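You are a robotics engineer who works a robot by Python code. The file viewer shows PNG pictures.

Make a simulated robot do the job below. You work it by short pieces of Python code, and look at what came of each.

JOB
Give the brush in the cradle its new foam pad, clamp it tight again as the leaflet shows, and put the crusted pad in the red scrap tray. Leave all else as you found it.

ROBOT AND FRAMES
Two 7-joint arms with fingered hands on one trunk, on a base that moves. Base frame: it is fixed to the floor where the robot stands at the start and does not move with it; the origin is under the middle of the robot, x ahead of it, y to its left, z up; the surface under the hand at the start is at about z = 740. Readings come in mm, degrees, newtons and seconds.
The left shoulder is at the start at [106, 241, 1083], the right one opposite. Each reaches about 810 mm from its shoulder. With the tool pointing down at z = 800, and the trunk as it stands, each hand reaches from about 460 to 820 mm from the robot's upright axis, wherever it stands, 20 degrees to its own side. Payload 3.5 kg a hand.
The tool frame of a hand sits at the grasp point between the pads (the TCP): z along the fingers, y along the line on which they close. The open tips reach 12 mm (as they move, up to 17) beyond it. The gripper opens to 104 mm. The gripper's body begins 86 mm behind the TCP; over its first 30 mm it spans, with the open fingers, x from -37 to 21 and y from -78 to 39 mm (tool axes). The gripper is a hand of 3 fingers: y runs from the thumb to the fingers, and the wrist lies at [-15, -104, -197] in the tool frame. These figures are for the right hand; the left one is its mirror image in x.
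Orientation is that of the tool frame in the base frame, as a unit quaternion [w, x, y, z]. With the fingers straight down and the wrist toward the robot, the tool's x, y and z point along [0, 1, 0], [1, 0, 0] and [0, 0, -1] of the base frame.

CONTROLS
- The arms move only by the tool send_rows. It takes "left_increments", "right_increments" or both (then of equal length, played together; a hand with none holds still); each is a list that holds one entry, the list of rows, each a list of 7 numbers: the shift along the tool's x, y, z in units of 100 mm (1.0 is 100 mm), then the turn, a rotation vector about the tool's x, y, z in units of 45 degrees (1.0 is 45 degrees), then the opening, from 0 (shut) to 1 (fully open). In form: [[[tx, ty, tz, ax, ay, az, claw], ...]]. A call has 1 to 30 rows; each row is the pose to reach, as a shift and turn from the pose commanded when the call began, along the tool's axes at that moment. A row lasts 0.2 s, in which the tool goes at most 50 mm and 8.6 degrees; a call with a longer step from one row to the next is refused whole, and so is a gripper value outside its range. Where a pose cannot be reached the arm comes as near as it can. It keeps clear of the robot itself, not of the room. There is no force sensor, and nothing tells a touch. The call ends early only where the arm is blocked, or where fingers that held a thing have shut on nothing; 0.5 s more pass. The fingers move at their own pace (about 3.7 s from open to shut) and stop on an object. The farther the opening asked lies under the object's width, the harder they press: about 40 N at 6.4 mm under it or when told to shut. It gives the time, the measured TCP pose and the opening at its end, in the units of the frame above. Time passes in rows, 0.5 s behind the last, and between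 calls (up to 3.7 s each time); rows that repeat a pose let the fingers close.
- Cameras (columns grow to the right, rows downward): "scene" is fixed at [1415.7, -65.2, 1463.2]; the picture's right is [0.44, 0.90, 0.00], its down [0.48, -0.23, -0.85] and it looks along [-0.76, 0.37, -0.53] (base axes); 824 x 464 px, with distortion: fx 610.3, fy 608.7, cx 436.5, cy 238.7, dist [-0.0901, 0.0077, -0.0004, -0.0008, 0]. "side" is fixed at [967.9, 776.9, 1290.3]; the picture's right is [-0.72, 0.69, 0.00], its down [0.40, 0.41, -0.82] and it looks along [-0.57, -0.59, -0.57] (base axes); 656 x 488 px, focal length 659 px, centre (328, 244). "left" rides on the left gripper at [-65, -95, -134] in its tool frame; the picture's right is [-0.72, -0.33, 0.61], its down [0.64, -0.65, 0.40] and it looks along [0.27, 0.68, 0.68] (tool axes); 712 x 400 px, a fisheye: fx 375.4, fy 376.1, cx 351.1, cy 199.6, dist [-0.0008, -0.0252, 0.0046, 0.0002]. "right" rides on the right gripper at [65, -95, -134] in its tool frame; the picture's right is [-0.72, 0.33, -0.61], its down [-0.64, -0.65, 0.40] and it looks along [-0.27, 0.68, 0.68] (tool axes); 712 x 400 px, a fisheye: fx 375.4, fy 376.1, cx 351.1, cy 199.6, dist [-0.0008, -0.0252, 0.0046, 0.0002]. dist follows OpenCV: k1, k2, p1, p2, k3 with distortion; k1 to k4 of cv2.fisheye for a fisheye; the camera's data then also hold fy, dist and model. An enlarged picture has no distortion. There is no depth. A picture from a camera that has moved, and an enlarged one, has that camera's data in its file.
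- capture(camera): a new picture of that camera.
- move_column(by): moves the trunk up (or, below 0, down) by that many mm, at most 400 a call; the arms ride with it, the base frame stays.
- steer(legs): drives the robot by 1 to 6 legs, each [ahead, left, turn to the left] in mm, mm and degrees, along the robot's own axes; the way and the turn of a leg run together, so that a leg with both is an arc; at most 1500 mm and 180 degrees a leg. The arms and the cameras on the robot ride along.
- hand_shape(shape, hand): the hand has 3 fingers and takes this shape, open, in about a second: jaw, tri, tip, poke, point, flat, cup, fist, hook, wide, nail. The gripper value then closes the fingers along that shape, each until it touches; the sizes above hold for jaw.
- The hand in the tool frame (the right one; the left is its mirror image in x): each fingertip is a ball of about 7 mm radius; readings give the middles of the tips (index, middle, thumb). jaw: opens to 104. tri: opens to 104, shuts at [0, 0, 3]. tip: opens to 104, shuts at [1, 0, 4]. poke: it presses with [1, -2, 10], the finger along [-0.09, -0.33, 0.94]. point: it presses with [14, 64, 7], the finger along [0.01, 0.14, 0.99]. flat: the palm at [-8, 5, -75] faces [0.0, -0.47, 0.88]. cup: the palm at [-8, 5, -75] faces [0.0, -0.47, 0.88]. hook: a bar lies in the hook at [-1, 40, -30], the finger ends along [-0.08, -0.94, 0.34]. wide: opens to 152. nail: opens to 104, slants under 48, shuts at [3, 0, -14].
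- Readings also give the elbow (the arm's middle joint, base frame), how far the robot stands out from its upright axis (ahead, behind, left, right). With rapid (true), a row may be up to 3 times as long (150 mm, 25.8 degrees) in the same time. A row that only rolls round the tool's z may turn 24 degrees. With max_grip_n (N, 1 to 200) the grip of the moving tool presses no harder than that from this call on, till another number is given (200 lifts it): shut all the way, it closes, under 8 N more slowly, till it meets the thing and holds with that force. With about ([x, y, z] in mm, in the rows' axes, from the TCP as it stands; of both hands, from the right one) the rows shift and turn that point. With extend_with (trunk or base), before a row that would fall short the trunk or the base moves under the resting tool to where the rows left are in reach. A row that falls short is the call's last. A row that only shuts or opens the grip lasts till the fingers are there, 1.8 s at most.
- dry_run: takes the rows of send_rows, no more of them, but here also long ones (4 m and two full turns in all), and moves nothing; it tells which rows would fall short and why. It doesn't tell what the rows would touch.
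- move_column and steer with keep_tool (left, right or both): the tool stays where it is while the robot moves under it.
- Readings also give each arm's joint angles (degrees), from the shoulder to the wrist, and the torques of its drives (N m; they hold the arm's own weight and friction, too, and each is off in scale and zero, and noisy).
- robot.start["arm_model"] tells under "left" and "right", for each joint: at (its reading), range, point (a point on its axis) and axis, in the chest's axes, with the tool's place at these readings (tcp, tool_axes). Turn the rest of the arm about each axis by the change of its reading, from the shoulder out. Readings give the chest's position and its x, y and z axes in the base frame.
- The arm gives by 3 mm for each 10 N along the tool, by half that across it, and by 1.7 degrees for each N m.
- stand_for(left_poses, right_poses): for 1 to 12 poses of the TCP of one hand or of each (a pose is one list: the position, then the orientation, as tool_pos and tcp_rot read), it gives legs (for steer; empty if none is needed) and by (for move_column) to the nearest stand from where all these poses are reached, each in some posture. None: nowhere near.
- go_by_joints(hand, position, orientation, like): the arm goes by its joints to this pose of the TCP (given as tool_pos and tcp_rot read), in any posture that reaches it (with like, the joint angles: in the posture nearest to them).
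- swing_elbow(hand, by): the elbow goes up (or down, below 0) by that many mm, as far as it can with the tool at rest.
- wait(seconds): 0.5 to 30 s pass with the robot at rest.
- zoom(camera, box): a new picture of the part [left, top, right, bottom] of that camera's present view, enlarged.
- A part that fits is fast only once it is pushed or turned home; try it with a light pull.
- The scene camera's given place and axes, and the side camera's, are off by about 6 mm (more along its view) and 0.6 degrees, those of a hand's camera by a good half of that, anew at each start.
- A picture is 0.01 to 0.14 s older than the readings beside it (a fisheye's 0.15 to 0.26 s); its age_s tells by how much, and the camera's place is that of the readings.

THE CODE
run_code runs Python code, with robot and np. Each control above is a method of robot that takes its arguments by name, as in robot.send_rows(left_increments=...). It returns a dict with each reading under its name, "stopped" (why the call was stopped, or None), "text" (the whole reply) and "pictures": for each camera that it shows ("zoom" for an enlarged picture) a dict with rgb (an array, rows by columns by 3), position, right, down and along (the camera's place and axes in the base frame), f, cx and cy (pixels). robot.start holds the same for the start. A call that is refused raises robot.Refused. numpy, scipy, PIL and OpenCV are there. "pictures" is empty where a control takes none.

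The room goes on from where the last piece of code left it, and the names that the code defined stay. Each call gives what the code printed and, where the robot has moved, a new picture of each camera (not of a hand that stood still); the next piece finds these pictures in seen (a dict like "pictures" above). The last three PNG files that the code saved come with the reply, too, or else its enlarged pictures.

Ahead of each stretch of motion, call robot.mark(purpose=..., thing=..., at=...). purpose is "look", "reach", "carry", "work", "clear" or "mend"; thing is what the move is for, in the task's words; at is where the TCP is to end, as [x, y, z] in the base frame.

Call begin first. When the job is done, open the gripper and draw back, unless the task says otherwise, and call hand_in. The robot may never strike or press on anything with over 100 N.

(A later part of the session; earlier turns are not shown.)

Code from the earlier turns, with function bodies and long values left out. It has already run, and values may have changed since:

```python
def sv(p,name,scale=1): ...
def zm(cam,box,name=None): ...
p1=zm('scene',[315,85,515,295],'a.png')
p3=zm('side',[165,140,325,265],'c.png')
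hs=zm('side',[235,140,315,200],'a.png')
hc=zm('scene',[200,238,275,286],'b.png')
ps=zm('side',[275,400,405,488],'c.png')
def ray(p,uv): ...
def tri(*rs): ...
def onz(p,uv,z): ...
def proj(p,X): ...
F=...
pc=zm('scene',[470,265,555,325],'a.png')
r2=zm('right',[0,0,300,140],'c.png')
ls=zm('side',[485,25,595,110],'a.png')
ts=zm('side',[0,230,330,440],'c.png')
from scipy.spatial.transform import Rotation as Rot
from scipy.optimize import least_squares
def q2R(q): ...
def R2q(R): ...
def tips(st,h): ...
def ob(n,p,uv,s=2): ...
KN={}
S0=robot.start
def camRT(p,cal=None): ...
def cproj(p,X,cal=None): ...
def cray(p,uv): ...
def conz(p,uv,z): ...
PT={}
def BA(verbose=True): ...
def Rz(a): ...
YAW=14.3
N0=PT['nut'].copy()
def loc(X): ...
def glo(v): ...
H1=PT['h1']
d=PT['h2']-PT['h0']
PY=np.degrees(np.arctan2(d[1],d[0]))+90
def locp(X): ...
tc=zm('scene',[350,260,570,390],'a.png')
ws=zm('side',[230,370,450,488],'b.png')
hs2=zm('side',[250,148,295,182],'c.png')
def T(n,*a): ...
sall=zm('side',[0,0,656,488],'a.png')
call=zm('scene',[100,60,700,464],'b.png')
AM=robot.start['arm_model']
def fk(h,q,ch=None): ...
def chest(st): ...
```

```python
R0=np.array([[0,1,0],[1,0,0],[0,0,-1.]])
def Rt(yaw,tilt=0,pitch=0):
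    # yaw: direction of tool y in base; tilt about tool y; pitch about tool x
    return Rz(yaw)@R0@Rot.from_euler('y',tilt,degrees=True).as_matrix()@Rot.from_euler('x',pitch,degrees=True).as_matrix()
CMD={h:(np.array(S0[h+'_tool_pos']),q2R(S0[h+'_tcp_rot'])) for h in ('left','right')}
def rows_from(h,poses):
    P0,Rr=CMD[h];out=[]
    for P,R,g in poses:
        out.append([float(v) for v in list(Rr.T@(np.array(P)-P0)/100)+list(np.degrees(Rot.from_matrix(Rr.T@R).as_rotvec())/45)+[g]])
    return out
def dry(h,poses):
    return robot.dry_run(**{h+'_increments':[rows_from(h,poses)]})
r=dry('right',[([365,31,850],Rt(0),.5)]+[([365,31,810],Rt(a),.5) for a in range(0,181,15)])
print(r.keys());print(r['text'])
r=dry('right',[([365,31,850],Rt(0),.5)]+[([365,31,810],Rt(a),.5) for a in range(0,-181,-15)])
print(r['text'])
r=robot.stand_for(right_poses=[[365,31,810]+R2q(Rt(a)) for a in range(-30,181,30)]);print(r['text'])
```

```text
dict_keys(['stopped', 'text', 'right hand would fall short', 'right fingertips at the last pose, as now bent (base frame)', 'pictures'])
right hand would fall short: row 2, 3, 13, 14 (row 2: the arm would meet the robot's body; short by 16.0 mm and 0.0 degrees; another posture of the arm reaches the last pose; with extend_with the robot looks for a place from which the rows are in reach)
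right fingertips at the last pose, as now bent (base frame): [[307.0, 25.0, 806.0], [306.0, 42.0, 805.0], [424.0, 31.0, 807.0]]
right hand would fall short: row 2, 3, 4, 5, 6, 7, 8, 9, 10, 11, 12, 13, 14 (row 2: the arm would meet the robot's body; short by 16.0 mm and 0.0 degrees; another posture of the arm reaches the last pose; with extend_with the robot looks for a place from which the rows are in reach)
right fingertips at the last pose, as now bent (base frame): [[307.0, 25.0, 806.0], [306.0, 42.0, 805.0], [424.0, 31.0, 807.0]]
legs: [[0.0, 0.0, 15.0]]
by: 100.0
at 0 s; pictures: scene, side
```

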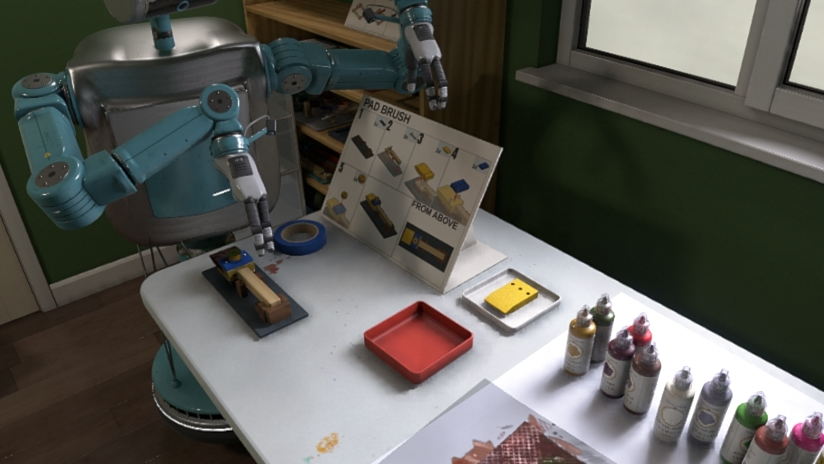

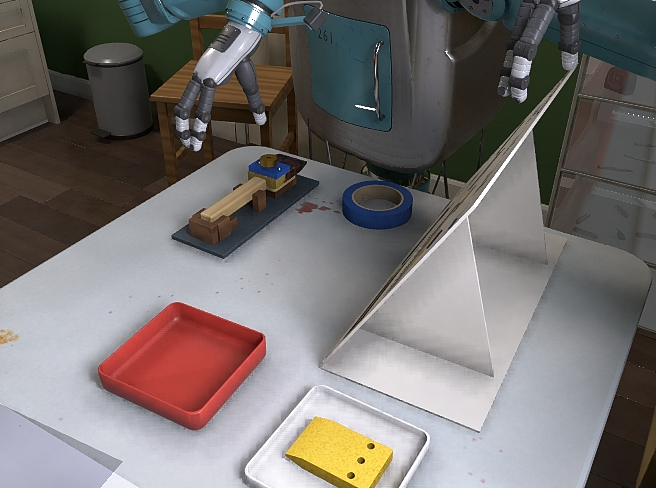

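```python
import re,time
def short(r,h):
    s=r.get(h+' hand would fall short')
    if not s or not str(s).startswith('row'): return []
    return [int(x) for x in re.findall(r'\d+',s.split('(')[0])]
t0=time.time()
def rollrange(P,h='right',mid=75):
    out=[]
    for sgn in (1,-1):
        A=[mid+sgn*a for a in range(0,201,10)]
        r=dry(h,[(P,Rt(a),.5) for a in A]);s=short(r,h)
        out.append(A[-1] if not s else (A[s[0]-2] if s[0]>1 else None))
    return out[::-1]
for z in (806,706):
  for P in ([365,31],[420,31],[480,31],[420,-80],[480,-80],[420,130],[480,130]):
    print(P,z,rollrange(P+[z]),round(time.time()-t0))
    if time.time()-t0>100: break
```

```text
[365, 31] 806 [5, 145] 2
[420, 31] 806 [-125, 125] 2
[480, 31] 806 [-125, 105] 2
[420, -80] 806 [-125, 75] 3
[480, -80] 806 [None, None] 3
[420, 130] 806 [-35, 135] 4
[480, 130] 806 [-35, 115] 5
[365, 31] 706 [-125, 115] 5
[420, 31] 706 [-125, 105] 6
[480, 31] 706 [-105, 95] 6
[420, -80] 706 [-125, 85] 7
[480, -80] 706 [-125, 75] 8
[420, 130] 706 [-35, 115] 8
[480, 130] 706 [-35, 95] 9
at 0 s; pictures: scene, side
```

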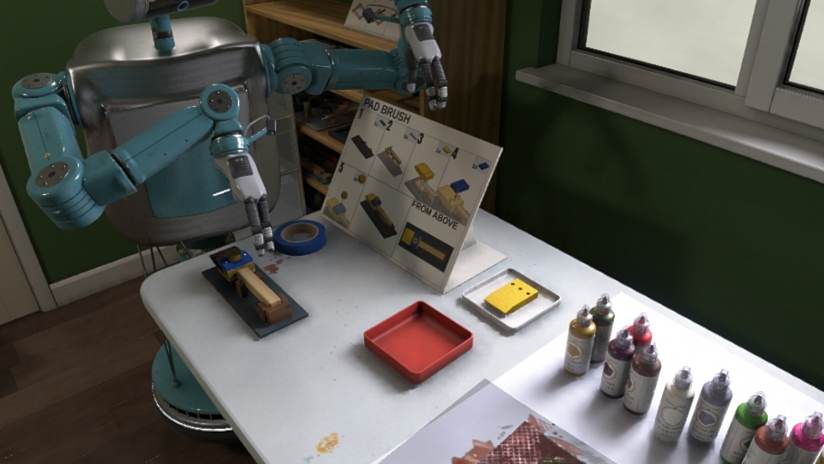

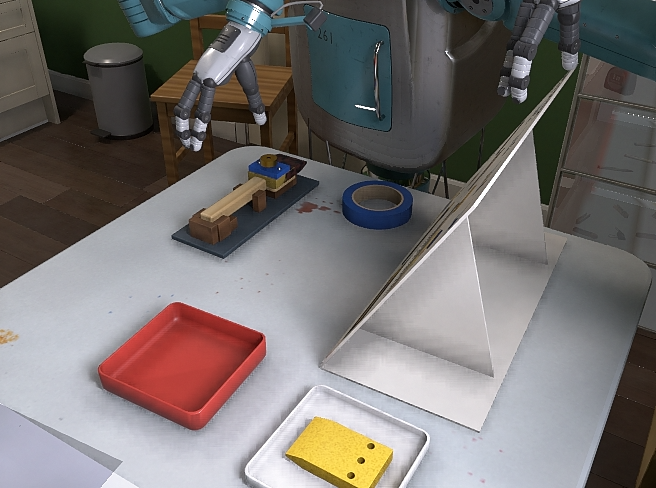

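```python
def ik(h,P,R,q0,ch,elbow_z=None,it=60,margin=1.0):
    lo,hi=np.array(AM[h]['range']).T
    def f(q):
        p,r,pts,_=fk(h,q,ch)
        e=[(p-P),np.degrees(Rot.from_matrix(r@R.T).as_rotvec())*3,(q-q0)*0.01]
        if elbow_z is not None: e.append([(pts[3][2]-elbow_z)*0.02])
        return np.concatenate(e)
    q0=np.clip(np.array(q0,float),lo+margin+1e-3,hi-margin-1e-3)
    s=least_squares(f,q0,bounds=(lo+margin,hi-margin),max_nfev=it)
    return s.x,float(np.linalg.norm(s.fun[:6])),fk(h,s.x,ch)[2]
def chest_at(x,y,hd,dz=0):
    Rc,pc_=chest(S0);return Rz(hd)@Rc,Rz(hd)@pc_+[x,y,dz]
ch=chest_at(-55,0,0)
q,e,pts=ik('right',np.array([365,31,806.]),Rt(0),S0['right_joint angles'],ch);qq=q
for sg in (1,-1):
    q=qq
    for a in range(0,181,10):
        q,e,pts=ik('right',np.array([365,31,806.]),Rt(sg*a),q,ch)
        if a%20==0: print(sg*a,q.round(),round(e,1),pts[3].round())
```

```text
0 [  79.    7.  -87.  120. -149.  111.  -82.] 0.0 [ 327. -252.  957.]
20 [  82.   15.  -88.  124. -147.   95.  -97.] 0.0 [ 329. -291.  972.]
40 [  84.   21.  -89.  125. -141.   78. -116.] 0.0 [ 326. -325.  986.]
60 [  87.   26.  -89.  121. -129.   62. -140.] 0.0 [ 323. -347. 1001.]
80 [  92.   27.  -93.  115. -110.   51. -169.] 0.0 [ 327. -351. 1024.]
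100 [ 136.   -0. -146.  106. -150.  -17. -110.] 0.0 [ 319. -223. 1223.]
120 [ 134.   -3. -146.   96. -163.  -34. -112.] 1.9 [ 324. -209. 1211.]
140 [ 133.   -6. -146.   93. -163.  -43. -127.] 24.3 [ 323. -195. 1208.]
160 [ 136.  -10. -146.   92. -163.  -48. -139.] 49.7 [ 313. -171. 1219.]
180 [ 145.  -20. -146.   96. -163.  -49. -150.] 72.4 [ 275. -123. 1249.]
0 [  79.    7.  -87.  120. -149.  111.  -82.] 0.0 [ 327. -252.  957.]
-20 [  91.    0.  -96.  113. -133.  114.  -53.] 0.0 [ 344. -215. 1011.]
-40 [  98.   -6. -100.  103. -117.  114.  -32.] 0.0 [ 346. -181. 1047.]
-60 [ 101.  -11. -102.   93. -104.  114.  -16.] 0.0 [ 341. -157. 1062.]
-80 [ 102.  -14. -103.   83.  -92.  114.   -3.] 0.0 [ 337. -141. 1066.]
-100 [ 101.  -15. -103.   73.  -83.  114.    9.] 0.0 [ 334. -135. 1063.]
-120 [  99.  -15. -101.   66.  -76.  114.   23.] 0.0 [ 334. -137. 1055.]
-140 [ 98. -12. -98.  62. -70. 111.  38.] 0.0 [ 337. -149. 1047.]
-160 [ 96.  -8. -95.  63. -65. 106.  54.] 0.0 [ 343. -171. 1041.]
-180 [ 95.  -2. -93.  68. -62.  97.  70.] 0.0 [ 348. -204. 1036.]
at 0 s; pictures: none, as the robot has not moved
```

```python
cl=zm('scene',[0,0,520,464],'a.png');cl['cam']='scene'
sr=zm('side',[330,0,656,300],'b.png');sr['cam']='side'
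def leaf_d(X):
    u,v,z=loc(X);a=np.array([280,740.]);b=np.array([421,1004.]);w=np.array([v,z])
    t=np.clip((w-a)@(b-a)/((b-a)@(b-a)),0,1);d=np.linalg.norm(w-a-t*(b-a));du=max(-130-u,u-298,0)
    return np.hypot(d,du)
def armclear(h,q,ch):
    P,R,pts,_=fk(h,q,ch);sx=1 if h=='right' else -1
    segs=[(pts[1],pts[3],48),(pts[3],pts[5],45),(pts[5],P+R@[-10*sx,-20,-95],42),(P+R@[65*sx,-95,-134],P+R@[65*sx,-95,-134],22)]
    return [round(min(leaf_d(a+(b-a)*t) for t in np.linspace(0,1,12))-r) for a,b,r in segs]
ch=chest_at(-55,0,0)
TL={'plate':(glo([0,0,800]),Rt(YAW-90)),'old':(glo([-36,0,786]),Rt(YAW-90)),'red':(glo([379,150,775]),Rt(YAW-45)),'new':(glo([398,350,758]),Rt(YAW,20)),'newup':(glo([398,330,820]),Rt(YAW,20)),'ins':(glo([-39,0,800]),Rt(YAW-90,20))}
print(Rz(-YAW)@Rt(YAW,20))
for n,(P,R) in TL.items():
    for ez in (950,1050,1150,1250):
        best=None
        for q0 in (S0['left_joint angles'],[90,20,90,100,0,-70,20]):
            q,e,pts=ik('left',P,R,q0,ch,elbow_z=ez)
            q,e,pts=ik('left',P,R,q,ch,elbow_z=ez)
            if best is None or e<best[1]-.5: best=(q,e,pts)
        q,e,pts=best
        print(n,ez,q.round(),round(e,1),loc(pts[3]).round(),armclear('left',q,ch))
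```

```text
[[-0.    1.   -0.  ]
 [ 0.94  0.    0.34]
 [ 0.34  0.   -0.94]]
plate 950 [-65. 146.  59. 122.  70. -29.  22.] 2.1 [  37.  358. 1119.] [83, 86, 231, 230]
plate 1050 [-65. 146.  59. 122.  70. -29.  22.] 2.1 [  37.  358. 1119.] [83, 86, 231, 230]
plate 1150 [-65. 146.  59. 122.  70. -29.  22.] 2.1 [  37.  358. 1119.] [83, 86, 231, 230]
plate 1250 [-65. 146.  59. 122.  70. -29.  22.] 2.1 [  37.  358. 1119.] [83, 86, 231, 230]
old 950 [-65. 146.  56. 129.  53. -27.  39.] 11.3 [  37.  359. 1117.] [81, 84, 215, 215]
old 1050 [-65. 146.  56. 129.  53. -27.  39.] 11.3 [  37.  359. 1117.] [81, 84, 215, 215]
old 1150 [-65. 146.  56. 129.  53. -27.  39.] 11.3 [  37.  359. 1117.] [81, 84, 215, 215]
old 1250 [-65. 146.  56. 129.  53. -27.  39.] 11.3 [  37.  359. 1117.] [81, 84, 215, 215]
red 950 [ 83.   7.  19.  20.  12. -63. -50.] 0.2 [  38.  250. 1004.] [103, 105, 109, 154]
red 1050 [ 93.   0.  89.  19. -52. -59. -63.] 0.0 [  41.  236. 1025.] [119, 106, 109, 154]
red 1150 [ 91.   9.  13.   3.  18. -54. -52.] 0.1 [  47.  260. 1046.] [114, 106, 109, 154]
red 1250 [ 91.   9.   7.   3.  24. -54. -52.] 0.1 [  47.  257. 1046.] [115, 106, 109, 154]
new 950 [ 73.   4.  37.  41. -39. -54. -17.] 0.0 [ 18. 250. 950.] [78, 38, 18, 68]
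new 1050 [  99.   -2.  117.   41. -110.  -27.  -28.] 0.0 [  41.  220. 1043.] [127, 38, 18, 68]
new 1150 [ 107.    5.  146.   41. -157.  -19.   -8.] 0.1 [  48.  246. 1073.] [124, 38, 18, 68]
new 1250 [ 107.    5.  146.   41. -157.  -19.   -8.] 0.1 [  48.  246. 1073.] [124, 38, 18, 68]
newup 950 [ 74.   6.  21.  49. -28. -68. -13.] 0.0 [ 20. 253. 955.] [77, 80, 54, 115]
newup 1050 [ 97. -10.  92.  49. -86. -42. -33.] 0.0 [  32.  184. 1045.] [138, 85, 54, 115]
newup 1150 [ 114.   -2.  138.   49. -142.  -23.  -18.] 0.0 [  41.  215. 1115.] [139, 85, 54, 115]
newup 1250 [ 116.    1.  146.   49. -158.  -21.   -9.] 0.1 [  42.  226. 1123.] [137, 85, 54, 115]
ins 950 [-63. 146.  38. 141. 163.  41. -97.] 52.9 [  35.  365. 1122.] [82, 80, 150, 155]
ins 1050 [-62. 146.  38. 141. 163.  41. -97.] 52.9 [  35.  365. 1122.] [83, 80, 150, 155]
ins 1150 [-62. 146.  38. 141. 163.  41. -97.] 52.9 [  35.  365. 1122.] [83, 80, 150, 155]
ins 1250 [-62. 146.  38. 141. 163.  41. -97.] 52.9 [  35.  365. 1122.] [83, 81, 150, 155]
at 0 s; pictures: a.png, b.png
```

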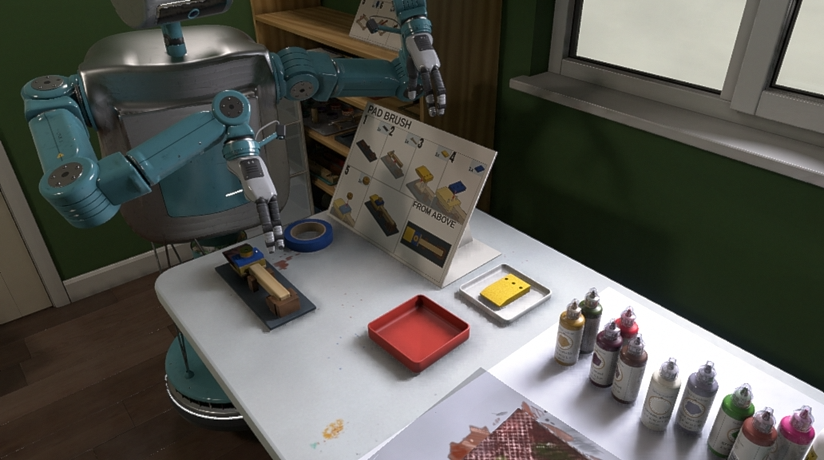

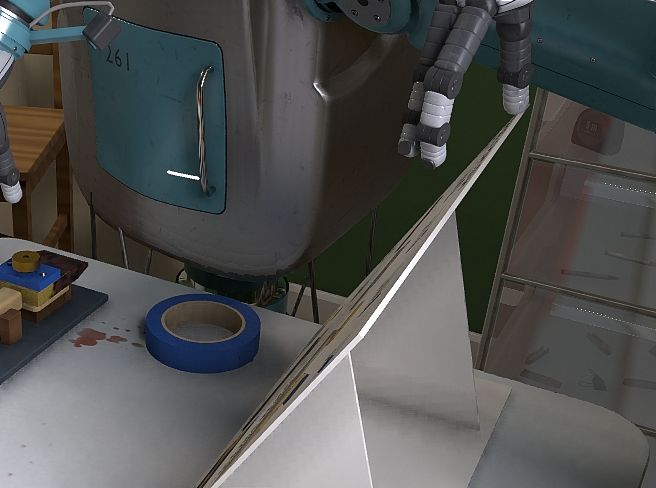

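```python
print('wall',conz(cl,(100,292),0),conz(sr,(340,322),0),conz(cl,(305,217),0))
def ik2(h,P,R,q0,ch,it=80,margin=2,null=None):
    lo,hi=np.array(AM[h]['range']).T;lo=lo+margin;hi=hi-margin
    q=np.clip(np.array(q0,float),lo,hi)
    for k in range(it):
        p,r,pts,ax=fk(h,q,ch)
        e=np.concatenate([P-p,Rot.from_matrix(R@r.T).as_rotvec()*200])
        n=np.linalg.norm(e)
        if n<0.2: break
        J=np.vstack([np.cross(ax,p-pts).T,ax.T*200])
        if n>60: e=e*60/n
        free=np.ones(7,bool)
        for _ in range(3):
            Jf=J*free
            dq=np.degrees(Jf.T@np.linalg.solve(Jf@Jf.T+25*np.eye(6),e))
            bad=((q+dq<lo)&(q<=lo+1e-6))|((q+dq>hi)&(q>=hi-1e-6))
            if not bad.any(): break
            free&=~bad
        m=np.abs(dq).max()
        if m>15: dq*=15/m
        q=np.clip(q+dq,lo,hi)
    return q,n,pts
rng=np.random.default_rng(0)
def sols(h,P,R,ch,n=60):
    lo,hi=np.array(AM[h]['range']).T;out=[]
    for i in range(n):
        q,e,pts=ik2(h,P,R,rng.uniform(lo,hi),ch,it=50)
        if e<1: out.append((q,pts))
    return sorted(out,key=lambda s:(s[0][5]>0,s[1][3][2]))
for n in ('old','ins'):
    P,R=TL[n];print(n)
    for q,pts in sols('left',P,R,ch): print(q.round(),loc(pts[3]).round(),armclear('left',q,ch))
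```

```text
wall [-896.86 -464.09    0.  ] [-963.55 -440.85    0.  ] [-1123.45   475.6      0.  ]
old
[  23.   -7.  -21.  128.   29. -113.  -37.] [-193.  216.  793.] [55, 58, 228, 226]
[  23.   -7.  -21.  128.   29. -113.  -37.] [-193.  216.  793.] [55, 58, 228, 226]
[ 51.  30. -54. 128.  54. -80.  -1.] [-49. 360. 874.] [-40, -37, 228, 226]
[ 69.  37. -74. 128.  58. -65.   9.] [ -5. 381. 942.] [-42, -39, 228, 226]
[ 113.   32. -121.  128.   55.  -32.   38.] [  41.  347. 1109.] [80, 83, 227, 226]
[ 115.   31. -124.  128.   53.  -30.   40.] [  41.  342. 1117.] [90, 93, 228, 226]
[ 132.   16. -143.  128.   14.  -15.   92.] [  26.  275. 1200.] [139, 192, 227, 226]
[ 133.   14. -145.  128.    6.  -15.  102.] [  23.  266. 1208.] [142, 200, 227, 226]
[  24.   -4.  -23.  128. -149.  111.  146.] [-183.  230.  793.] [39, 42, 227, 226]
[  37.   18.  -39.  128. -133.   94.  167.] [-102.  319.  824.] [-43, -40, 228, 226]
[  38.   19.  -40.  128. -132.   93.  168.] [-100.  321.  825.] [-44, -41, 228, 226]
[  39.   20.  -41.  128. -131.   91.  170.] [-93. 328. 831.] [-47, -44, 227, 226]
[  40.   21.  -42.  128. -131.   91.  170.] [-91. 329. 832.] [-48, -45, 228, 226]
[  70.   37.  -75.  128. -122.   64. -170.] [ -3. 381. 946.] [-40, -37, 228, 226]
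[  70.   37.  -76.  128. -122.   64. -170.] [ -3. 381. 946.] [-40, -37, 227, 226]
[  70.   37.  -76.  128. -122.   64. -170.] [ -3. 381. 946.] [-40, -37, 228, 226]
[  70.   37.  -76.  128. -122.   64. -170.] [ -3. 381. 946.] [-40, -37, 228, 226]
[  71.   38.  -77.  128. -121.   63. -169.] [ -1. 382. 951.] [-38, -35, 227, 226]
[  99.   37. -107.  128. -121.   42. -154.] [  35.  370. 1053.] [23, 26, 228, 226]
[ 105.   35. -113.  128. -122.   38. -150.] [  38.  362. 1076.] [45, 48, 228, 226]
ins
[  22.    4.  -37.  140.   16. -101.  -34.] [-191.  269.  787.] [21, 24, 231, 219]
[  13.   -9.  -30.  140.    8. -105.  -51.] [-251.  214.  787.] [97, 100, 231, 219]
[  22.    5.  -37.  140.   17. -101.  -33.] [-188.  272.  787.] [17, 20, 231, 219]
[   7.  -21.  -25.  140.   -0. -106.  -66.] [-292.  166.  805.] [156, 156, 231, 219]
[   7.  -21.  -25.  140.   -0. -106.  -66.] [-292.  166.  805.] [156, 156, 231, 219]
[ 32.  16. -46. 140.  23. -96. -18.] [-131.  313.  808.] [-45, -42, 231, 219]
[ 39.  22. -53. 140.  26. -92.  -9.] [-96. 334. 830.] [-43, -40, 231, 219]
[ 44.  25. -57. 140.  28. -89.  -5.] [-78. 342. 844.] [-42, -39, 231, 219]
[ 50.  28. -63. 140.  29. -86.   2.] [-53. 353. 868.] [-44, -41, 231, 219]
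[ 65.  33. -77. 140.  32. -78.  14.] [-12. 363. 920.] [-37, -34, 231, 219]
[ 71.  34. -82. 140.  32. -76.  19.] [  1. 364. 940.] [-27, -24, 231, 219]
[ 77.  34. -88. 140.  32. -73.  24.] [ 13. 363. 964.] [-15, -12, 231, 219]
[ 100.   31. -110.  140.   30.  -62.   43.] [  42.  341. 1055.] [47, 50, 231, 219]
[ 107.   29. -117.  140.   29.  -58.   50.] [  46.  329. 1085.] [75, 78, 231, 219]
[ 114.   25. -123.  140.   26.  -54.   59.] [  46.  311. 1119.] [110, 114, 231, 219]
[ 131.   10. -139.  140.   14.  -46.   87.] [  23.  246. 1202.] [145, 211, 231, 219]
[  24.    8.  -39.  140. -162.  100.  151.] [-174.  283.  791.] [1, 4, 231, 219]
[  25.    9.  -40.  140. -161.   99.  152.] [-170.  286.  792.] [-4, -1, 231, 219]
[  38.   21.  -51.  140. -154.   92.  169.] [-103.  330.  825.] [-44, -41, 231, 219]
[  38.   21.  -51.  140. -154.   92.  169.] [-102.  330.  826.] [-44, -41, 231, 219]
[  38.   21.  -51.  140. -154.   92.  169.] [-101.  331.  826.] [-44, -41, 231, 219]
[  39.   21.  -52.  140. -154.   92.  170.] [-98. 332. 828.] [-43, -40, 231, 219]
[  39.   22.  -52.  140. -154.   92.  170.] [-98. 332. 828.] [-43, -40, 231, 219]
[  60.   32.  -72.  140. -149.   81. -170.] [-24. 361. 902.] [-43, -40, 231, 219]
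[  82.   34.  -93.  140. -148.   70. -152.] [ 21. 360. 984.] [-4, -1, 231, 219]
[  89.   34. -100.  140. -148.   67. -147.] [  31.  355. 1011.] [14, 17, 231, 219]
[  91.   33. -102.  140. -148.   66. -145.] [  34.  353. 1019.] [19, 22, 231, 219]
[ 109.   28. -118.  140. -152.   57. -128.] [  46.  324. 1095.] [85, 88, 231, 219]
at 0 s; pictures: none, as the robot has not moved
```

```python
for P in ([400,31],[410,31],[420,31],[430,31],[420,0]):
    A=list(range(0,-241,-15))
    r=dry('right',[(P+[850],Rt(0),.4)]+[(P+[816],Rt(a),.4) for a in A]);s=short(r,'right')
    print(P,[A[i-2] for i in s],r['text'][:200])
    A=list(range(0,-151,-30))+list(range(-135,151,15))
    r=dry('right',[(P+[850],Rt(0),.4)]+[(P+[816],Rt(a),.4) for a in A]);s=short(r,'right')
    print('  back',[A[i-2] for i in s],r['text'][:200])
for n in ('red','new','newup'):
    P,R=TL[n];print(n)
    if n=='red': R=Rt(YAW-15)
    for q,pts in sols('left',P,R,ch,40):
        if q[2]<0: print(q.round(),loc(pts[3]).round(),armclear('left',q,ch))
```

```text
[400, 31] [-195, -210, -225] right hand would fall short: row 15, 16, 17 (row 15: joint 3, 5 at its end (1 is at the shoulder); short by 2.0 mm and 30.0 degrees; another posture of the arm reaches the last pose; with extend_with 
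  back [150] right hand would fall short: row 27 (row 27: joint 3, 5 at its end (1 is at the shoulder); short by 2.0 mm and 16.0 degrees; another posture of the arm reaches the last pose; with extend_with the robo
[410, 31] [-195, -210, -225] right hand would fall short: row 15, 16, 17 (row 15: joint 3, 5 at its end (1 is at the shoulder); short by 2.0 mm and 34.0 degrees; another posture of the arm reaches the last pose; with extend_with 
  back [135, 150] right hand would fall short: row 26, 27 (row 26: joint 3, 5 at its end (1 is at the shoulder); short by 2.0 mm and 4.0 degrees; another posture of the arm reaches the last pose; with extend_with the r
[420, 31] [-195, -210, -225] right hand would fall short: row 15, 16, 17 (row 15: joint 3, 5 at its end (1 is at the shoulder); short by 1.0 mm and 38.0 degrees; another posture of the arm reaches the last pose; with extend_with 
  back [135, 150] right hand would fall short: row 26, 27 (row 26: joint 3, 5 at its end (1 is at the shoulder); short by 2.0 mm and 8.0 degrees; another posture of the arm reaches the last pose; with extend_with the r
[430, 31] [-195, -210, -225, -240] right hand would fall short: row 15, 16, 17, 18 (row 15: joint 3, 5 at its end (1 is at the shoulder); short by 1.0 mm and 42.0 degrees; another posture of the arm reaches the last pose; with extend_w
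  back [135, 150] right hand would fall short: row 26, 27 (row 26: joint 3, 5 at its end (1 is at the shoulder); short by 2.0 mm and 12.0 degrees; another posture of the arm reaches the last pose; with extend_with the 
[420, 0] [-195, -210, -225, -240] right hand would fall short: row 15, 16, 17, 18 (row 15: joint 3, 5 at its end (1 is at the shoulder); short by 3.0 mm and 52.0 degrees; another posture of the arm reaches the last pose; with extend_w
  back [120, 135, 150] right hand would fall short: row 25, 26, 27 (row 25: joint 3, 5 at its end (1 is at the shoulder); short by 2.0 mm and 8.0 degrees; another posture of the arm reaches the last pose; with extend_with t
red
[ 85.  27. -72.  48.  57. -51.  24.] [  36.  321. 1002.] [39, 42, 132, 206]
[  99.   27. -107.   48.   82.  -39.   30.] [  46.  319. 1051.] [64, 67, 133, 206]
[ 106.   24. -128.   48.   99.  -31.   30.] [  49.  305. 1077.] [89, 92, 133, 206]
[ 108.   22. -135.   48.  106.  -28.   29.] [  49.  298. 1085.] [99, 102, 133, 206]
[  73.   18.  -31.   48. -150.   62. -170.] [ 20. 289. 953.] [44, 47, 133, 206]
[  73.   18.  -31.   48. -150.   62. -170.] [ 20. 289. 953.] [44, 47, 133, 206]
[  73.   18.  -33.   48. -149.   62. -170.] [ 21. 291. 954.] [44, 47, 132, 206]
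[  75.   20.  -39.   48. -145.   60. -167.] [ 24. 298. 961.] [40, 43, 133, 206]
[  89.   28.  -82.   48. -116.   48. -154.] [  39.  323. 1015.] [43, 46, 132, 206]
[  92.   28.  -88.   48. -112.   46. -152.] [  41.  324. 1024.] [47, 50, 133, 206]
[  98.   27. -104.   48. -101.   40. -150.] [  45.  321. 1046.] [60, 63, 132, 206]
[  99.   27. -107.   48.  -98.   39. -150.] [  46.  319. 1051.] [64, 67, 133, 206]
[ 111.   19. -145.   48.  -62.   24. -154.] [  50.  287. 1096.] [114, 118, 132, 206]
new
[ 82.  34. -68.  41.  38. -55.  25.] [ 25. 361. 995.] [1, 4, 18, 68]
[ 87.  35. -84.  41.  47. -52.  30.] [  29.  363. 1011.] [6, 9, 18, 68]
[ 105.   29. -139.   41.   85.  -36.   40.] [  43.  340. 1066.] [54, 38, 18, 68]
[ 106.   28. -144.   41.   90.  -34.   40.] [  44.  335. 1070.] [60, 38, 18, 68]
[  75.   30.  -43.   41. -159.   59. -163.] [ 19. 348. 969.] [0, 3, 18, 68]
[  75.   30.  -44.   41. -158.   59. -163.] [ 19. 349. 970.] [0, 3, 18, 68]
[  78.   32.  -56.   41. -150.   57. -159.] [ 22. 356. 981.] [-1, 2, 18, 68]
[  84.   35.  -74.   41. -139.   54. -153.] [  26.  362. 1000.] [2, 5, 18, 68]
newup
[ 72.  16.  -1.  49. -10. -71.  -2.] [ 20. 292. 953.] [41, 44, 54, 115]
[ 75.  27. -30.  49.  13. -71.  12.] [ 23. 338. 973.] [11, 14, 54, 115]
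[ 79.  32. -45.  49.  24. -69.  18.] [ 25. 354. 990.] [4, 7, 54, 115]
[ 85.  35. -62.  49.  34. -66.  24.] [  28.  366. 1011.] [4, 7, 54, 115]
[ 89.  36. -71.  49.  40. -64.  27.] [  30.  370. 1023.] [6, 9, 54, 115]
[ 111.   33. -130.   49.   77.  -46.   40.] [  40.  355. 1099.] [68, 68, 54, 115]
[ 116.   29. -145.   49.   90.  -40.   41.] [  42.  339. 1116.] [91, 83, 54, 115]
[  81.   33.  -49.   49. -154.   68. -161.] [ 26. 357. 995.] [4, 7, 54, 115]
[  99.   37.  -97.   49. -124.   57. -146.] [  34.  372. 1057.] [24, 27, 54, 115]
[ 115.   29. -143.   49.  -92.   41. -139.] [  42.  342. 1114.] [88, 81, 54, 115]
at 0 s; pictures: scene, side
```

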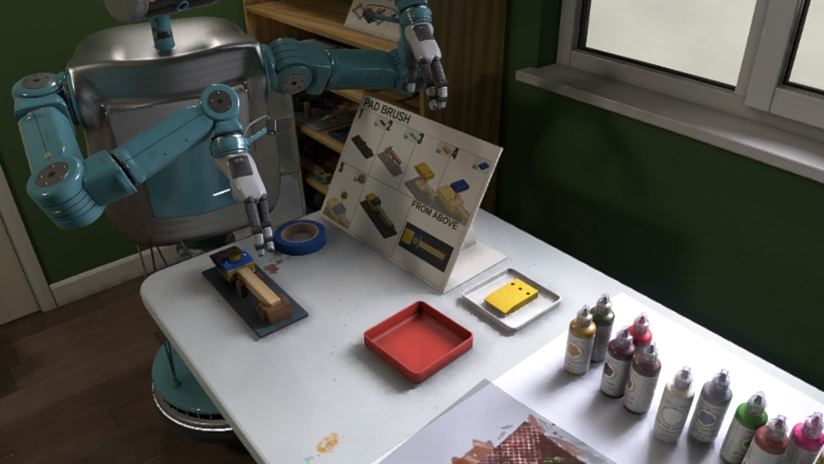

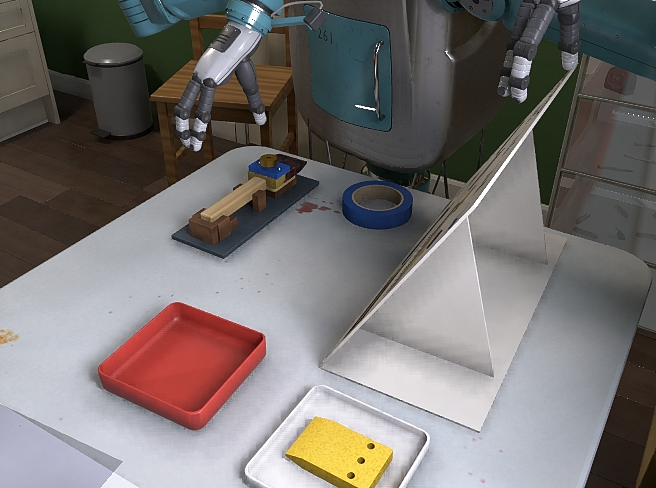

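```python
for P in ([405,71],[410,71],[415,71],[410,91],[420,91]):
    A=list(range(0,-181,-20))+list(range(-160,121,20))
    r=dry('right',[(P+[850],Rt(0),.4)]+[(P+[816],Rt(a),.4) for a in A]);s=short(r,'right')
    print(P,[A[i-2] for i in s],r['text'][:200])
```

```text
[405, 71] [] every row is in reach
right fingertips at the last pose, as now bent (base frame): [[371.0, 118.0, 812.0], [385.0, 128.0, 811.0], [434.0, 20.0, 813.0]]
[410, 71] [] every row is in reach
right fingertips at the last pose, as now bent (base frame): [[376.0, 118.0, 812.0], [390.0, 128.0, 811.0], [439.0, 20.0, 813.0]]
[415, 71] [] every row is in reach
right fingertips at the last pose, as now bent (base frame): [[381.0, 118.0, 812.0], [395.0, 128.0, 811.0], [444.0, 20.0, 813.0]]
[410, 91] [-80, -100, -120, -140, -160, -140, -120, -100, -80, -60, 100, 120] right hand would fall short: row 6, 7, 8, 9, 10, 13, 14, 15, 16, 17, 25, 26 (row 6: joint 2, 6 at its end (1 is at the shoulder); short by 1.0 mm and 13.0 degrees; another posture of the arm reaches t
[420, 91] [-80, -100, -120, -140, -160, -140, -120, -100, -80, -60, 100, 120] right hand would fall short: row 6, 7, 8, 9, 10, 13, 14, 15, 16, 17, 25, 26 (row 6: joint 2, 6 at its end (1 is at the shoulder); short by 2.0 mm and 10.0 degrees; another posture of the arm reaches t
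at 0 s; pictures: scene, side
```

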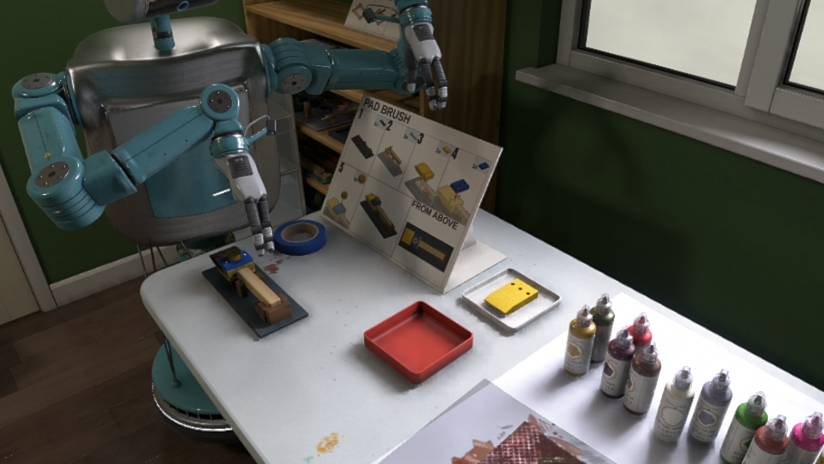

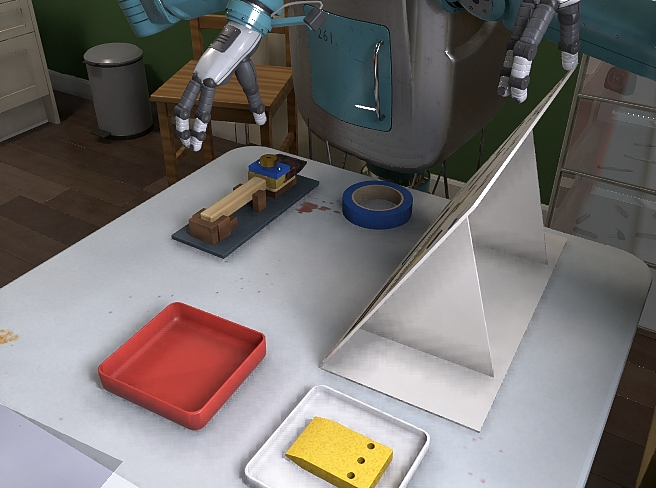

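```python
ST=S0
def show(r,hs_=('right',)):
    global ST
    ST=r
    print('t',r.get('t'),'stopped',r['stopped'],'base',r.get('robot x, y, heading'),'chest',r.get('chest position'))
    for h in hs_:
        R=q2R(r[h+'_tcp_rot'])
        print(h,r[h+'_tool_pos'],'loc',loc(r[h+'_tool_pos']),'yaw %.1f'%np.degrees(np.arctan2(R[1,1],R[0,1])),'z',R[:,2].round(3).tolist(),'gap',r[h+'_finger_gap'],'tips',r[h+'_fingertips'])
        print('   q',r[h+'_joint angles'],'tau',r[h+'_joint torques'],'elbow',r[h+'_elbow'])
    ex=[k for k in r if k not in S0]
    if ex: print({k:r[k] for k in ex})
def sync(r):
    for h in ('left','right'): CMD[h]=(np.array(r[h+'_tool_pos']),q2R(r[h+'_tcp_rot']))
robot.mark(purpose='reach',thing='clamp nut of the brush',at=[421,50,905])
r=robot.steer(legs=[[-47,-20,0]]);show(r,('left','right'));sync(r)
```

```text
t 1.2 stopped None base [-46.5, -20.2, 0.0] chest [39.3, -19.3, 1087.3]
left [289.3, 435.3, 1054.0] loc [  26.05  410.25 1054.  ] yaw -0.0 z [0.001, 0.001, -1.0] gap 103.9 tips [[-5.5, 57.8, 3.0], [10.0, 59.0, 4.4], [-0.3, -59.0, 2.0]]
   q [-16.4, 72.8, 84.7, 126.8, 94.6, -107.0, 20.5] tau [2.3, 8.76, 3.28, -0.42, -0.24, 0.56, 0.04] elbow [29.6, 518.1, 1026.9]
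right [420.6, 51.1, 905.7] loc [ 58.39   5.52 905.7 ] yaw 0.0 z [-0.001, 0.001, -1.0] gap 103.7 tips [[5.3, 57.5, 3.9], [-11.5, 58.1, 3.9], [-0.3, -58.9, 2.4]]
   q [90.0, -0.8, -74.6, 106.8, -138.9, 113.2, -90.4] tau [11.58, -2.07, 5.6, 1.45, -0.52, 0.04, -0.02] elbow [352.5, -226.0, 1020.1]
at 1 s; pictures: scene, right, left, side
```

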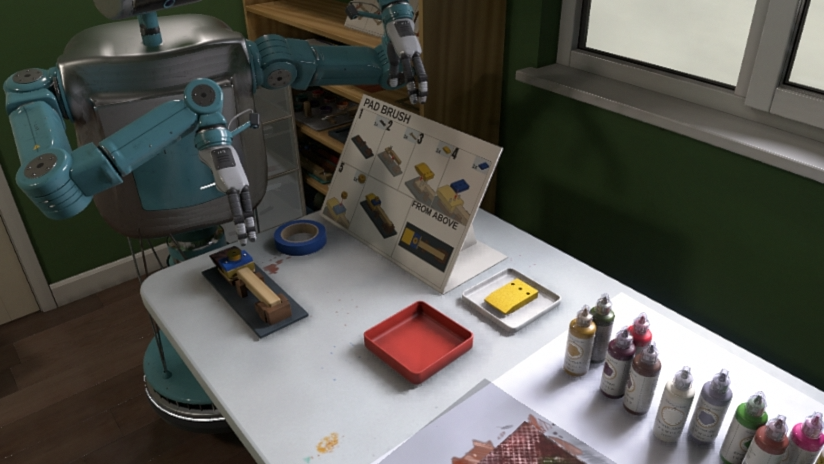

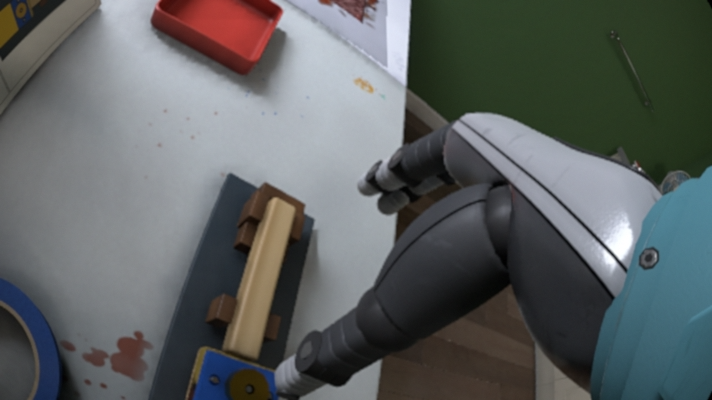

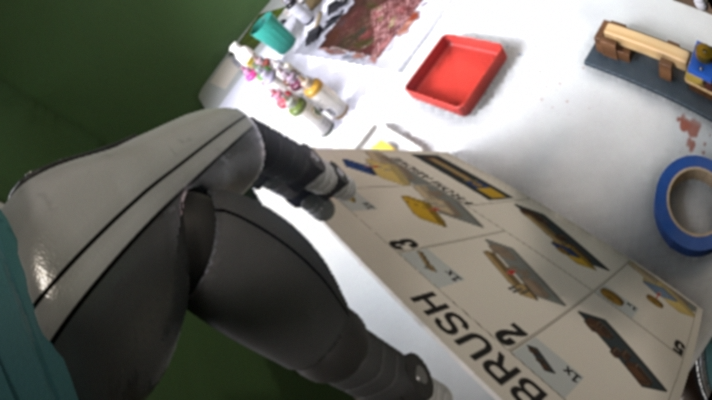

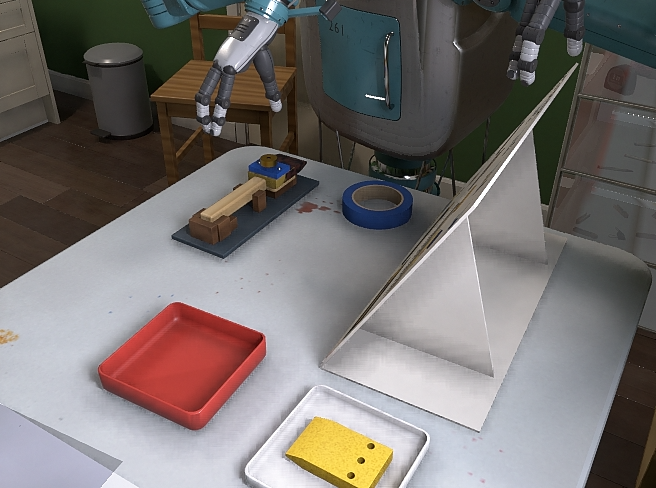

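```python
from scipy.spatial.transform import Slerp
CMD['right']=(np.array([420.5,51.0,905.4]),Rt(0));CMD['left']=(np.array([290.0,435.7,1053.3]),Rt(0))
GR={'left':1.0,'right':1.0}
LOG=[]
def send(h,poses,quiet=False,**kw):
    r=None
    for i in range(0,len(poses),30):
        part=poses[i:i+30]
        r=robot.send_rows(**{h+'_increments':[rows_from(h,part)]},**kw)
        CMD[h]=(np.array(part[-1][0],float),part[-1][1]);GR[h]=part[-1][2]
        err=np.array(r[h+'_tool_pos'])-CMD[h][0];ea=np.degrees(Rot.from_matrix(q2R(r[h+'_tcp_rot'])@CMD[h][1].T).as_rotvec())
        LOG.append((h,CMD[h],r[h+'_tool_pos'],r[h+'_joint angles'],err,ea))
        bad=r['stopped'] or 'short' in r['text']
        if not quiet or bad: show(r,(h,));print('   err',err,ea)
        if bad: print(r['text']);raise RuntimeError('stopped')
    global ST;ST=r
    return r
def seg(A,B,mm=30,deg=8,n=None):
    P0,Ra,g0=A;P1,Rb,g1=B;P0=np.array(P0,float);P1=np.array(P1,float)
    rv=Rot.from_matrix(Ra.T@Rb).as_rotvec()
    n=n or max(1,int(np.ceil(max(np.linalg.norm(P1-P0)/mm,np.degrees(np.linalg.norm(rv))/deg))))
    return [(P0+(P1-P0)*k/n,Ra@Rot.from_rotvec(rv*k/n).as_matrix(),g1) for k in range(1,n+1)]
def cur(h): return (CMD[h][0],CMD[h][1],GR[h])
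def move(h,P,R=None,g=None,mm=30,deg=8,n=None,**kw):
    c=cur(h);return send(h,seg(c,(P,c[1] if R is None else R,c[2] if g is None else g),mm,deg,n),**kw)
AX=np.array([-2.0,0.9,0])
def nutpose(yaw,z,g): 
    R=Rt(yaw);return (np.array([N0[0],N0[1],z])-R@AX,R,g)
path=seg(cur('right'),nutpose(-150,838,44/104),deg=8.4)
print(dry('right',path)['text'])
robot.mark(purpose='reach',thing='clamp nut of the brush',at=path[-1][0].tolist())
r=send('right',path)
def look(cam,X,half,name=None):
    # zoom about a base point, half width in px of the plain picture
    p=robot.capture(camera=cam)['pictures'][cam];p['cam']=cam
    R,o=camRT(p);v=(np.array(X)-o)@R;x,y=v[0]/v[2],v[1]/v[2];rr=np.hypot(x,y)
    if cam in('left','right'):
        th=np.arctan(rr);k=th*(1-.0008*th**2-.0252*th**4+.0046*th**6)/rr
    elif cam=='scene': k=1-.0901*rr**2+.0077*rr**4
    else: k=1
    u,w=p['cx']+p['f']*x*k,p['cy']+p['f']*y*k;H,W=p['rgb'].shape[:2]
    hy=half if cam in('left','right') else half*H/W
    u=np.clip(u,half,W-half);w=np.clip(w,hy,H-hy)
    z=zm(cam,[int(u-half),int(w-hy),int(u+half),int(w+hy)],name);z['cam']=cam;return z
A=look('side',N0+[0,0,10],50,'a.png');B=look('scene',N0+[0,0,10],55,'b.png');C=look('right',N0,90,'c.png')
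for p in (A,B,C): print([cproj(p,t).round() for t in tips(r,'right')],cproj(p,N0))
```

```text
every row is in reach
right fingertips at the last pose, as now bent (base frame): [[320.0, -4.0, 834.0], [311.0, 10.0, 833.0], [418.0, 60.0, 835.0]]
t 5.2 stopped None base [-46.8, -20.3, 0.0] chest [39.5, -19.2, 1087.3]
right [366.7, 30.3, 837.0] loc [  1.02  -1.32 837.  ] yaw -150.3 z [0.003, -0.002, -1.0] gap 43.7 tips [[6.2, 28.8, 4.5], [-10.5, 29.1, 4.2], [-0.1, -30.3, 2.9]]
   q [102.7, -13.5, -98.8, 60.5, -60.8, 108.5, 46.8] tau [13.09, -0.62, 5.34, 0.12, 0.49, 0.58, -0.13] elbow [345.3, -162.6, 1073.9]
{"right joints allow a turn about the tool's z of": [170.0, -230.0]}
   err [-0.46  0.26 -1.  ] [-0.11 -0.2  -0.26]
[array([337., 156.]), array([401., 163.]), array([277., 256.])] [331.88 282.57]
[array([315., 182.]), array([365., 153.]), array([486., 234.])] [423.87 264.53]
[array([477., 114.]), array([557., 179.]), array([363., 477.])] [370.88 327.05]
at 5 s; pictures: scene, right, side, a.png, b.png, c.png
```

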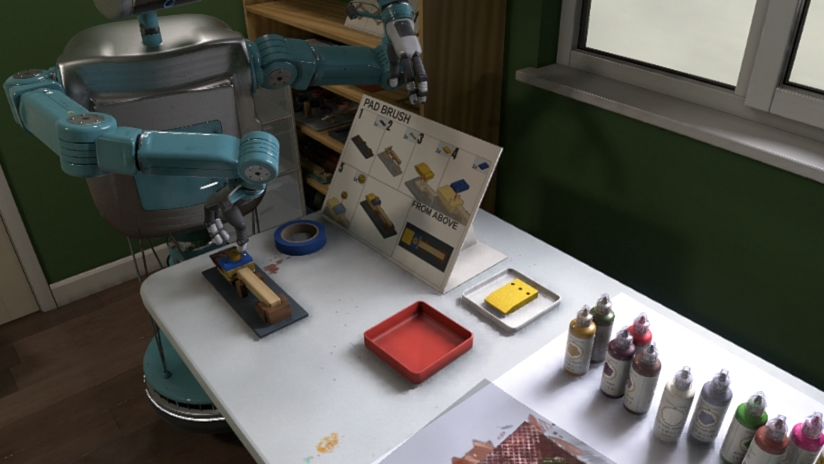

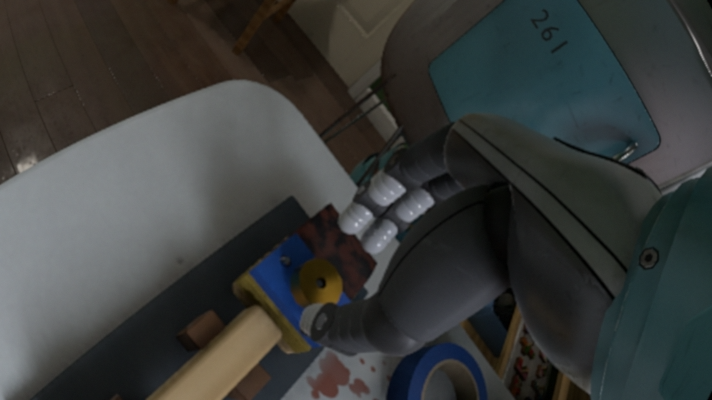

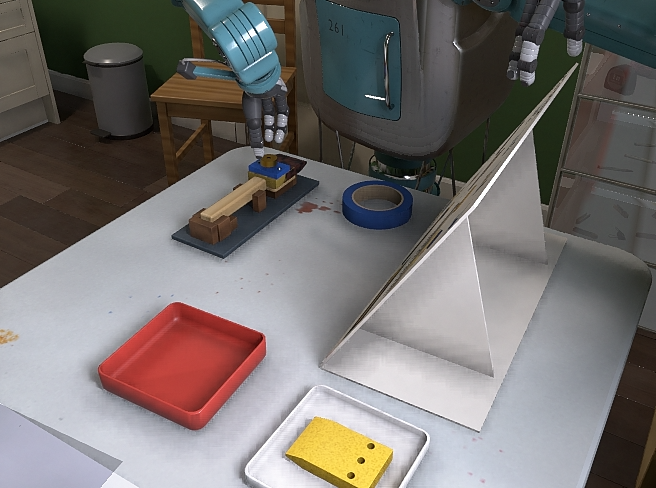

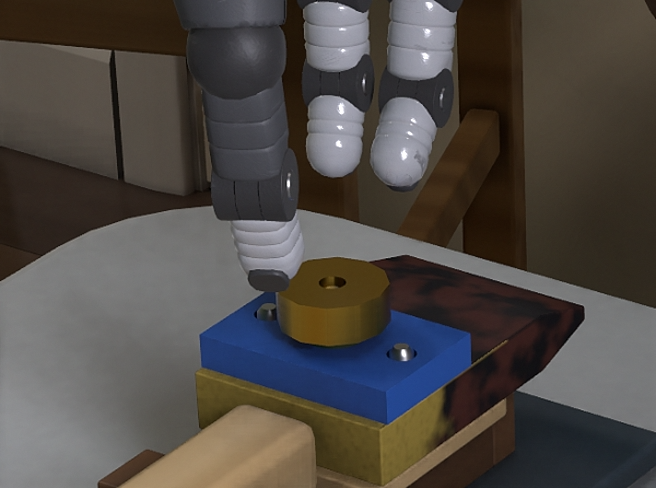

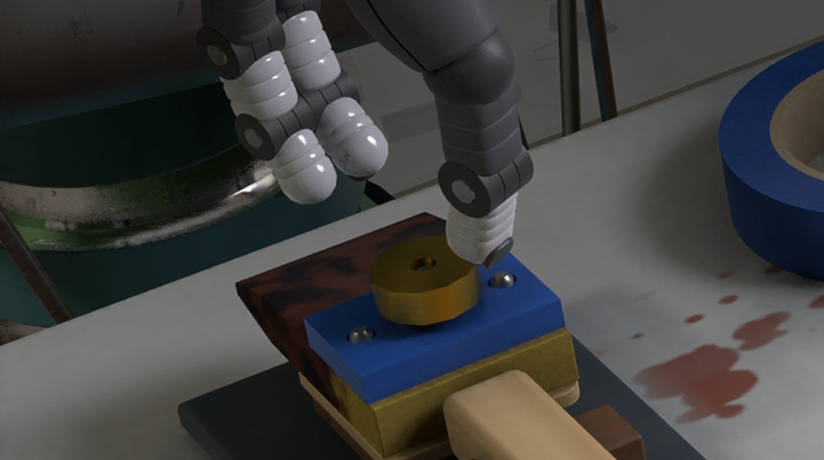

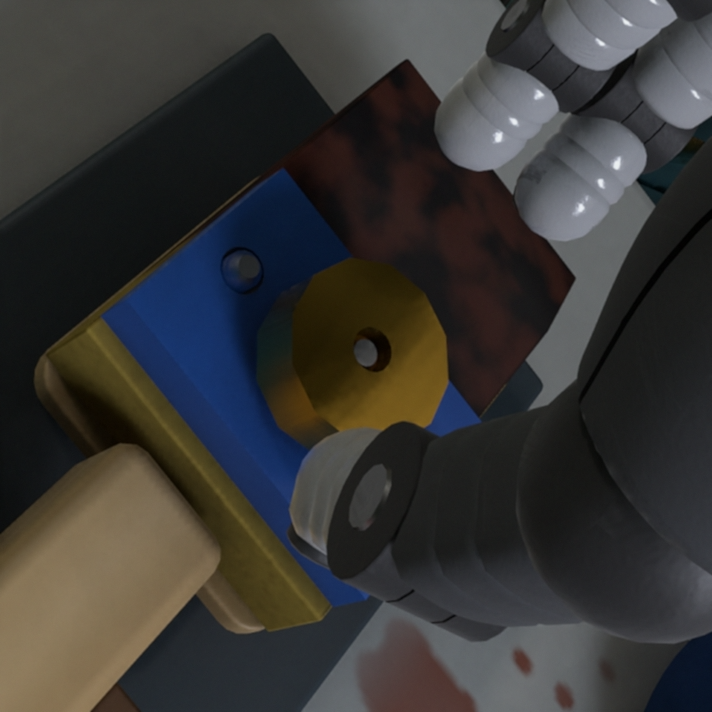

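```python
for i,t in enumerate(tips(r,'right')): KN['Ra%d'%i]=(t,0.7)
for i,uv in enumerate([(335,151),(399,160),(274,255)]): ob('Ra%d'%i,A,uv,2.5)
for i,uv in enumerate([(308,176),(360,152),(477,234)]): ob('Ra%d'%i,B,uv,2.5)
for i,uv in enumerate([(479,127),(557,197)]): ob('Ra%d'%i,C,uv,4)
ob('nut',C,(372,350));ob('pin-',C,(244,267));ob('c+-',C,(128,297));
ob('tip-',C,(408,60));ob('tip+',C,(575,279));ob('tip+',hs,(587,175));ob('tip+',hc,(384,73));ob('tip-',hs,(365,111));ob('tip-',hc,(138,165))
BA()
# stud top
o,d=cray(C,(364,352))
print([ (z,(conz(C,(364,352),z)-PT['nut']).round(1)) for z in (808,809,810,811)])
```

```text
scene [ 2.66  0.39  2.92 -0.12  1.03  0.36] [3.56 3.3  2.13 0.16 0.17 0.1 ]
side [ 1.2  -4.1   1.29  0.39  0.47  0.27] [2.   1.97 1.76 0.12 0.11 0.14]
right [ 0.08  0.13 -3.19 -0.14 -0.41 -0.14] [0.87 0.94 1.15 0.19 0.2  0.16]
left [-1.75 -0.13  8.46 -0.02 -0.49 -0.05] [2.52 2.   3.61 0.27 0.35 0.24]
L0 [ 395.47  449.99 1048.84] [0.86 0.76 0.73] [('side', [1.4, -0.2]), ('scene', [1.3, 1.1])] [-0.03 -0.51  0.16]
L1 [ 396.62  466.64 1047.33] [0.86 0.78 0.74] [('side', [-2.3, 1.6]), ('scene', [-1.5, -1.8])] [-0.09  0.63  0.03]
L2 [ 278.79  455.72 1049.47] [0.88 0.77 0.76] [('side', [0.6, -0.9]), ('scene', [-0.3, 0.8])] [ 0.08  0.02 -0.05]
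R0 [524.86  76.17 901.5 ] [0.81 0.75 0.75] [('side', [-2.1, 1.2]), ('scene', [-1.2, 0.1])] [-0.43  0.47  0.17]
R1 [527.11  58.87 900.76] [0.94 0.75 0.78] [('side', [3.8, -1.0]), ('scene', [-2.1, -1.9])] [ 1.21 -0.04 -0.54]
R2 [408.52  70.59 902.64] [0.89 0.94 0.83] [('side', [-2.9, -1.5])] [-0.37  0.49 -0.34]
Ra0 [344.86  10.69 832.97] [0.54 0.44 0.55] [('side', [0.8, 0.3]), ('scene', [1.0, 3.5]), ('right', [1.6, -3.0])] [0.07 0.07 0.51]
Ra1 [336.66  25.27 832.66] [0.56 0.44 0.52] [('side', [0.7, 0.6]), ('scene', [0.1, 0.6]), ('right', [1.3, -3.7])] [ 0.42  0.3  -0.04]
Ra2 [392.99  45.   833.92] [0.54 0.48 0.52] [('side', [0.1, -1.1]), ('scene', [1.7, 0.0])] [ 0.02 -0.42 -0.24]
base++ [532.64 124.87 750.17] [0.83 0.74 1.1 ] [('side', [-1.5, -1.0]), ('scene', [0.6, 0.4]), ('right', [-1.4, 0.7]), ('left', [-1.0, -1.4])] 
base+- [557.09  30.22 750.55] [0.89 0.85 1.16] [('side', [-0.3, 0.8]), ('scene', [0.2, -0.9]), ('right', [0.4, 0.4])] 
c++ [376.5   64.09 798.89] [0.67 0.47 0.68] [('side', [-0.4, 1.2]), ('scene', [-0.5, -1.2])] 
c+- [389.95   9.72 798.61] [0.58 0.41 0.68] [('side', [0.2, -0.1]), ('scene', [-1.5, -0.1]), ('right', [0.0, 1.1])] 
c-+ [341.91  55.64 798.08] [0.73 0.5  0.69] [('side', [-0.1, 0.2]), ('scene', [-0.1, -0.2])] 
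eb++ [528.47  95.43 781.33] [0.61 0.53 0.86] [('side', [0.2, -1.3]), ('scene', [0.4, 1.4]), ('right', [-0.2, -0.1])] 
eb+- [538.77  53.9  781.45] [0.63 0.6  0.85] [('side', [-0.9, -0.2]), ('scene', [2.0, -0.3]), ('right', [0.3, 1.1])] 
h0 [635.28 501.91 760.46] [1.15 0.97 1.1 ] [('side', [-0.1, -0.1]), ('scene', [0.2, 0.0]), ('right', [-0.1, 0.0])] 
h1 [654.78 506.76 760.74] [1.17 0.99 1.13] [('side', [0.0, -0.1]), ('scene', [-0.1, 0.3]), ('right', [-0.0, -0.1])] 
h2 [673.89 511.65 760.5 ] [1.19 1.02 1.16] [('side', [0.4, -0.1]), ('scene', [-0.0, 0.2]), ('right', [0.2, -0.1])] 
nut [366.07  32.68 812.34] [0.59 0.4  0.64] [('side', [0.1, -0.2]), ('scene', [0.6, -0.1]), ('left', [1.6, -0.1]), ('right', [-0.5, 0.0])] 
pc [622.57 519.89 760.22] [1.22 0.98 1.18] [('side', [-0.0, 0.0]), ('scene', [-0.0, -0.0])] 
pin+ [361.06  52.19 800.36] [0.68 0.49 0.68] [('side', [0.1, 0.7]), ('scene', [-1.1, -1.0]), ('left', [-2.7, 0.7])] 
pin- [371.28  13.1  800.41] [0.63 0.41 0.7 ] [('side', [-1.5, 1.0]), ('scene', [-0.4, 0.3]), ('right', [1.6, 0.2])] 
tip+ [292.42  42.79 783.32] [0.76 0.49 0.75] [('right', [-0.5, -0.3]), ('side', [0.3, -0.8]), ('scene', [0.6, 0.4])] 
tip- [306.09 -10.93 783.68] [0.83 0.52 0.8 ] [('right', [-1.9, -0.1]), ('side', [1.1, -0.9]), ('scene', [0.4, -0.3])] 
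[(808, array([-1.8, -0. , -4.3])), (809, array([-1.1, -0.1, -3.3])), (810, array([-0.3, -0.2, -2.3])), (811, array([ 0.4, -0.2, -1.3]))]
at 5 s; pictures: none, as the robot has not moved
```

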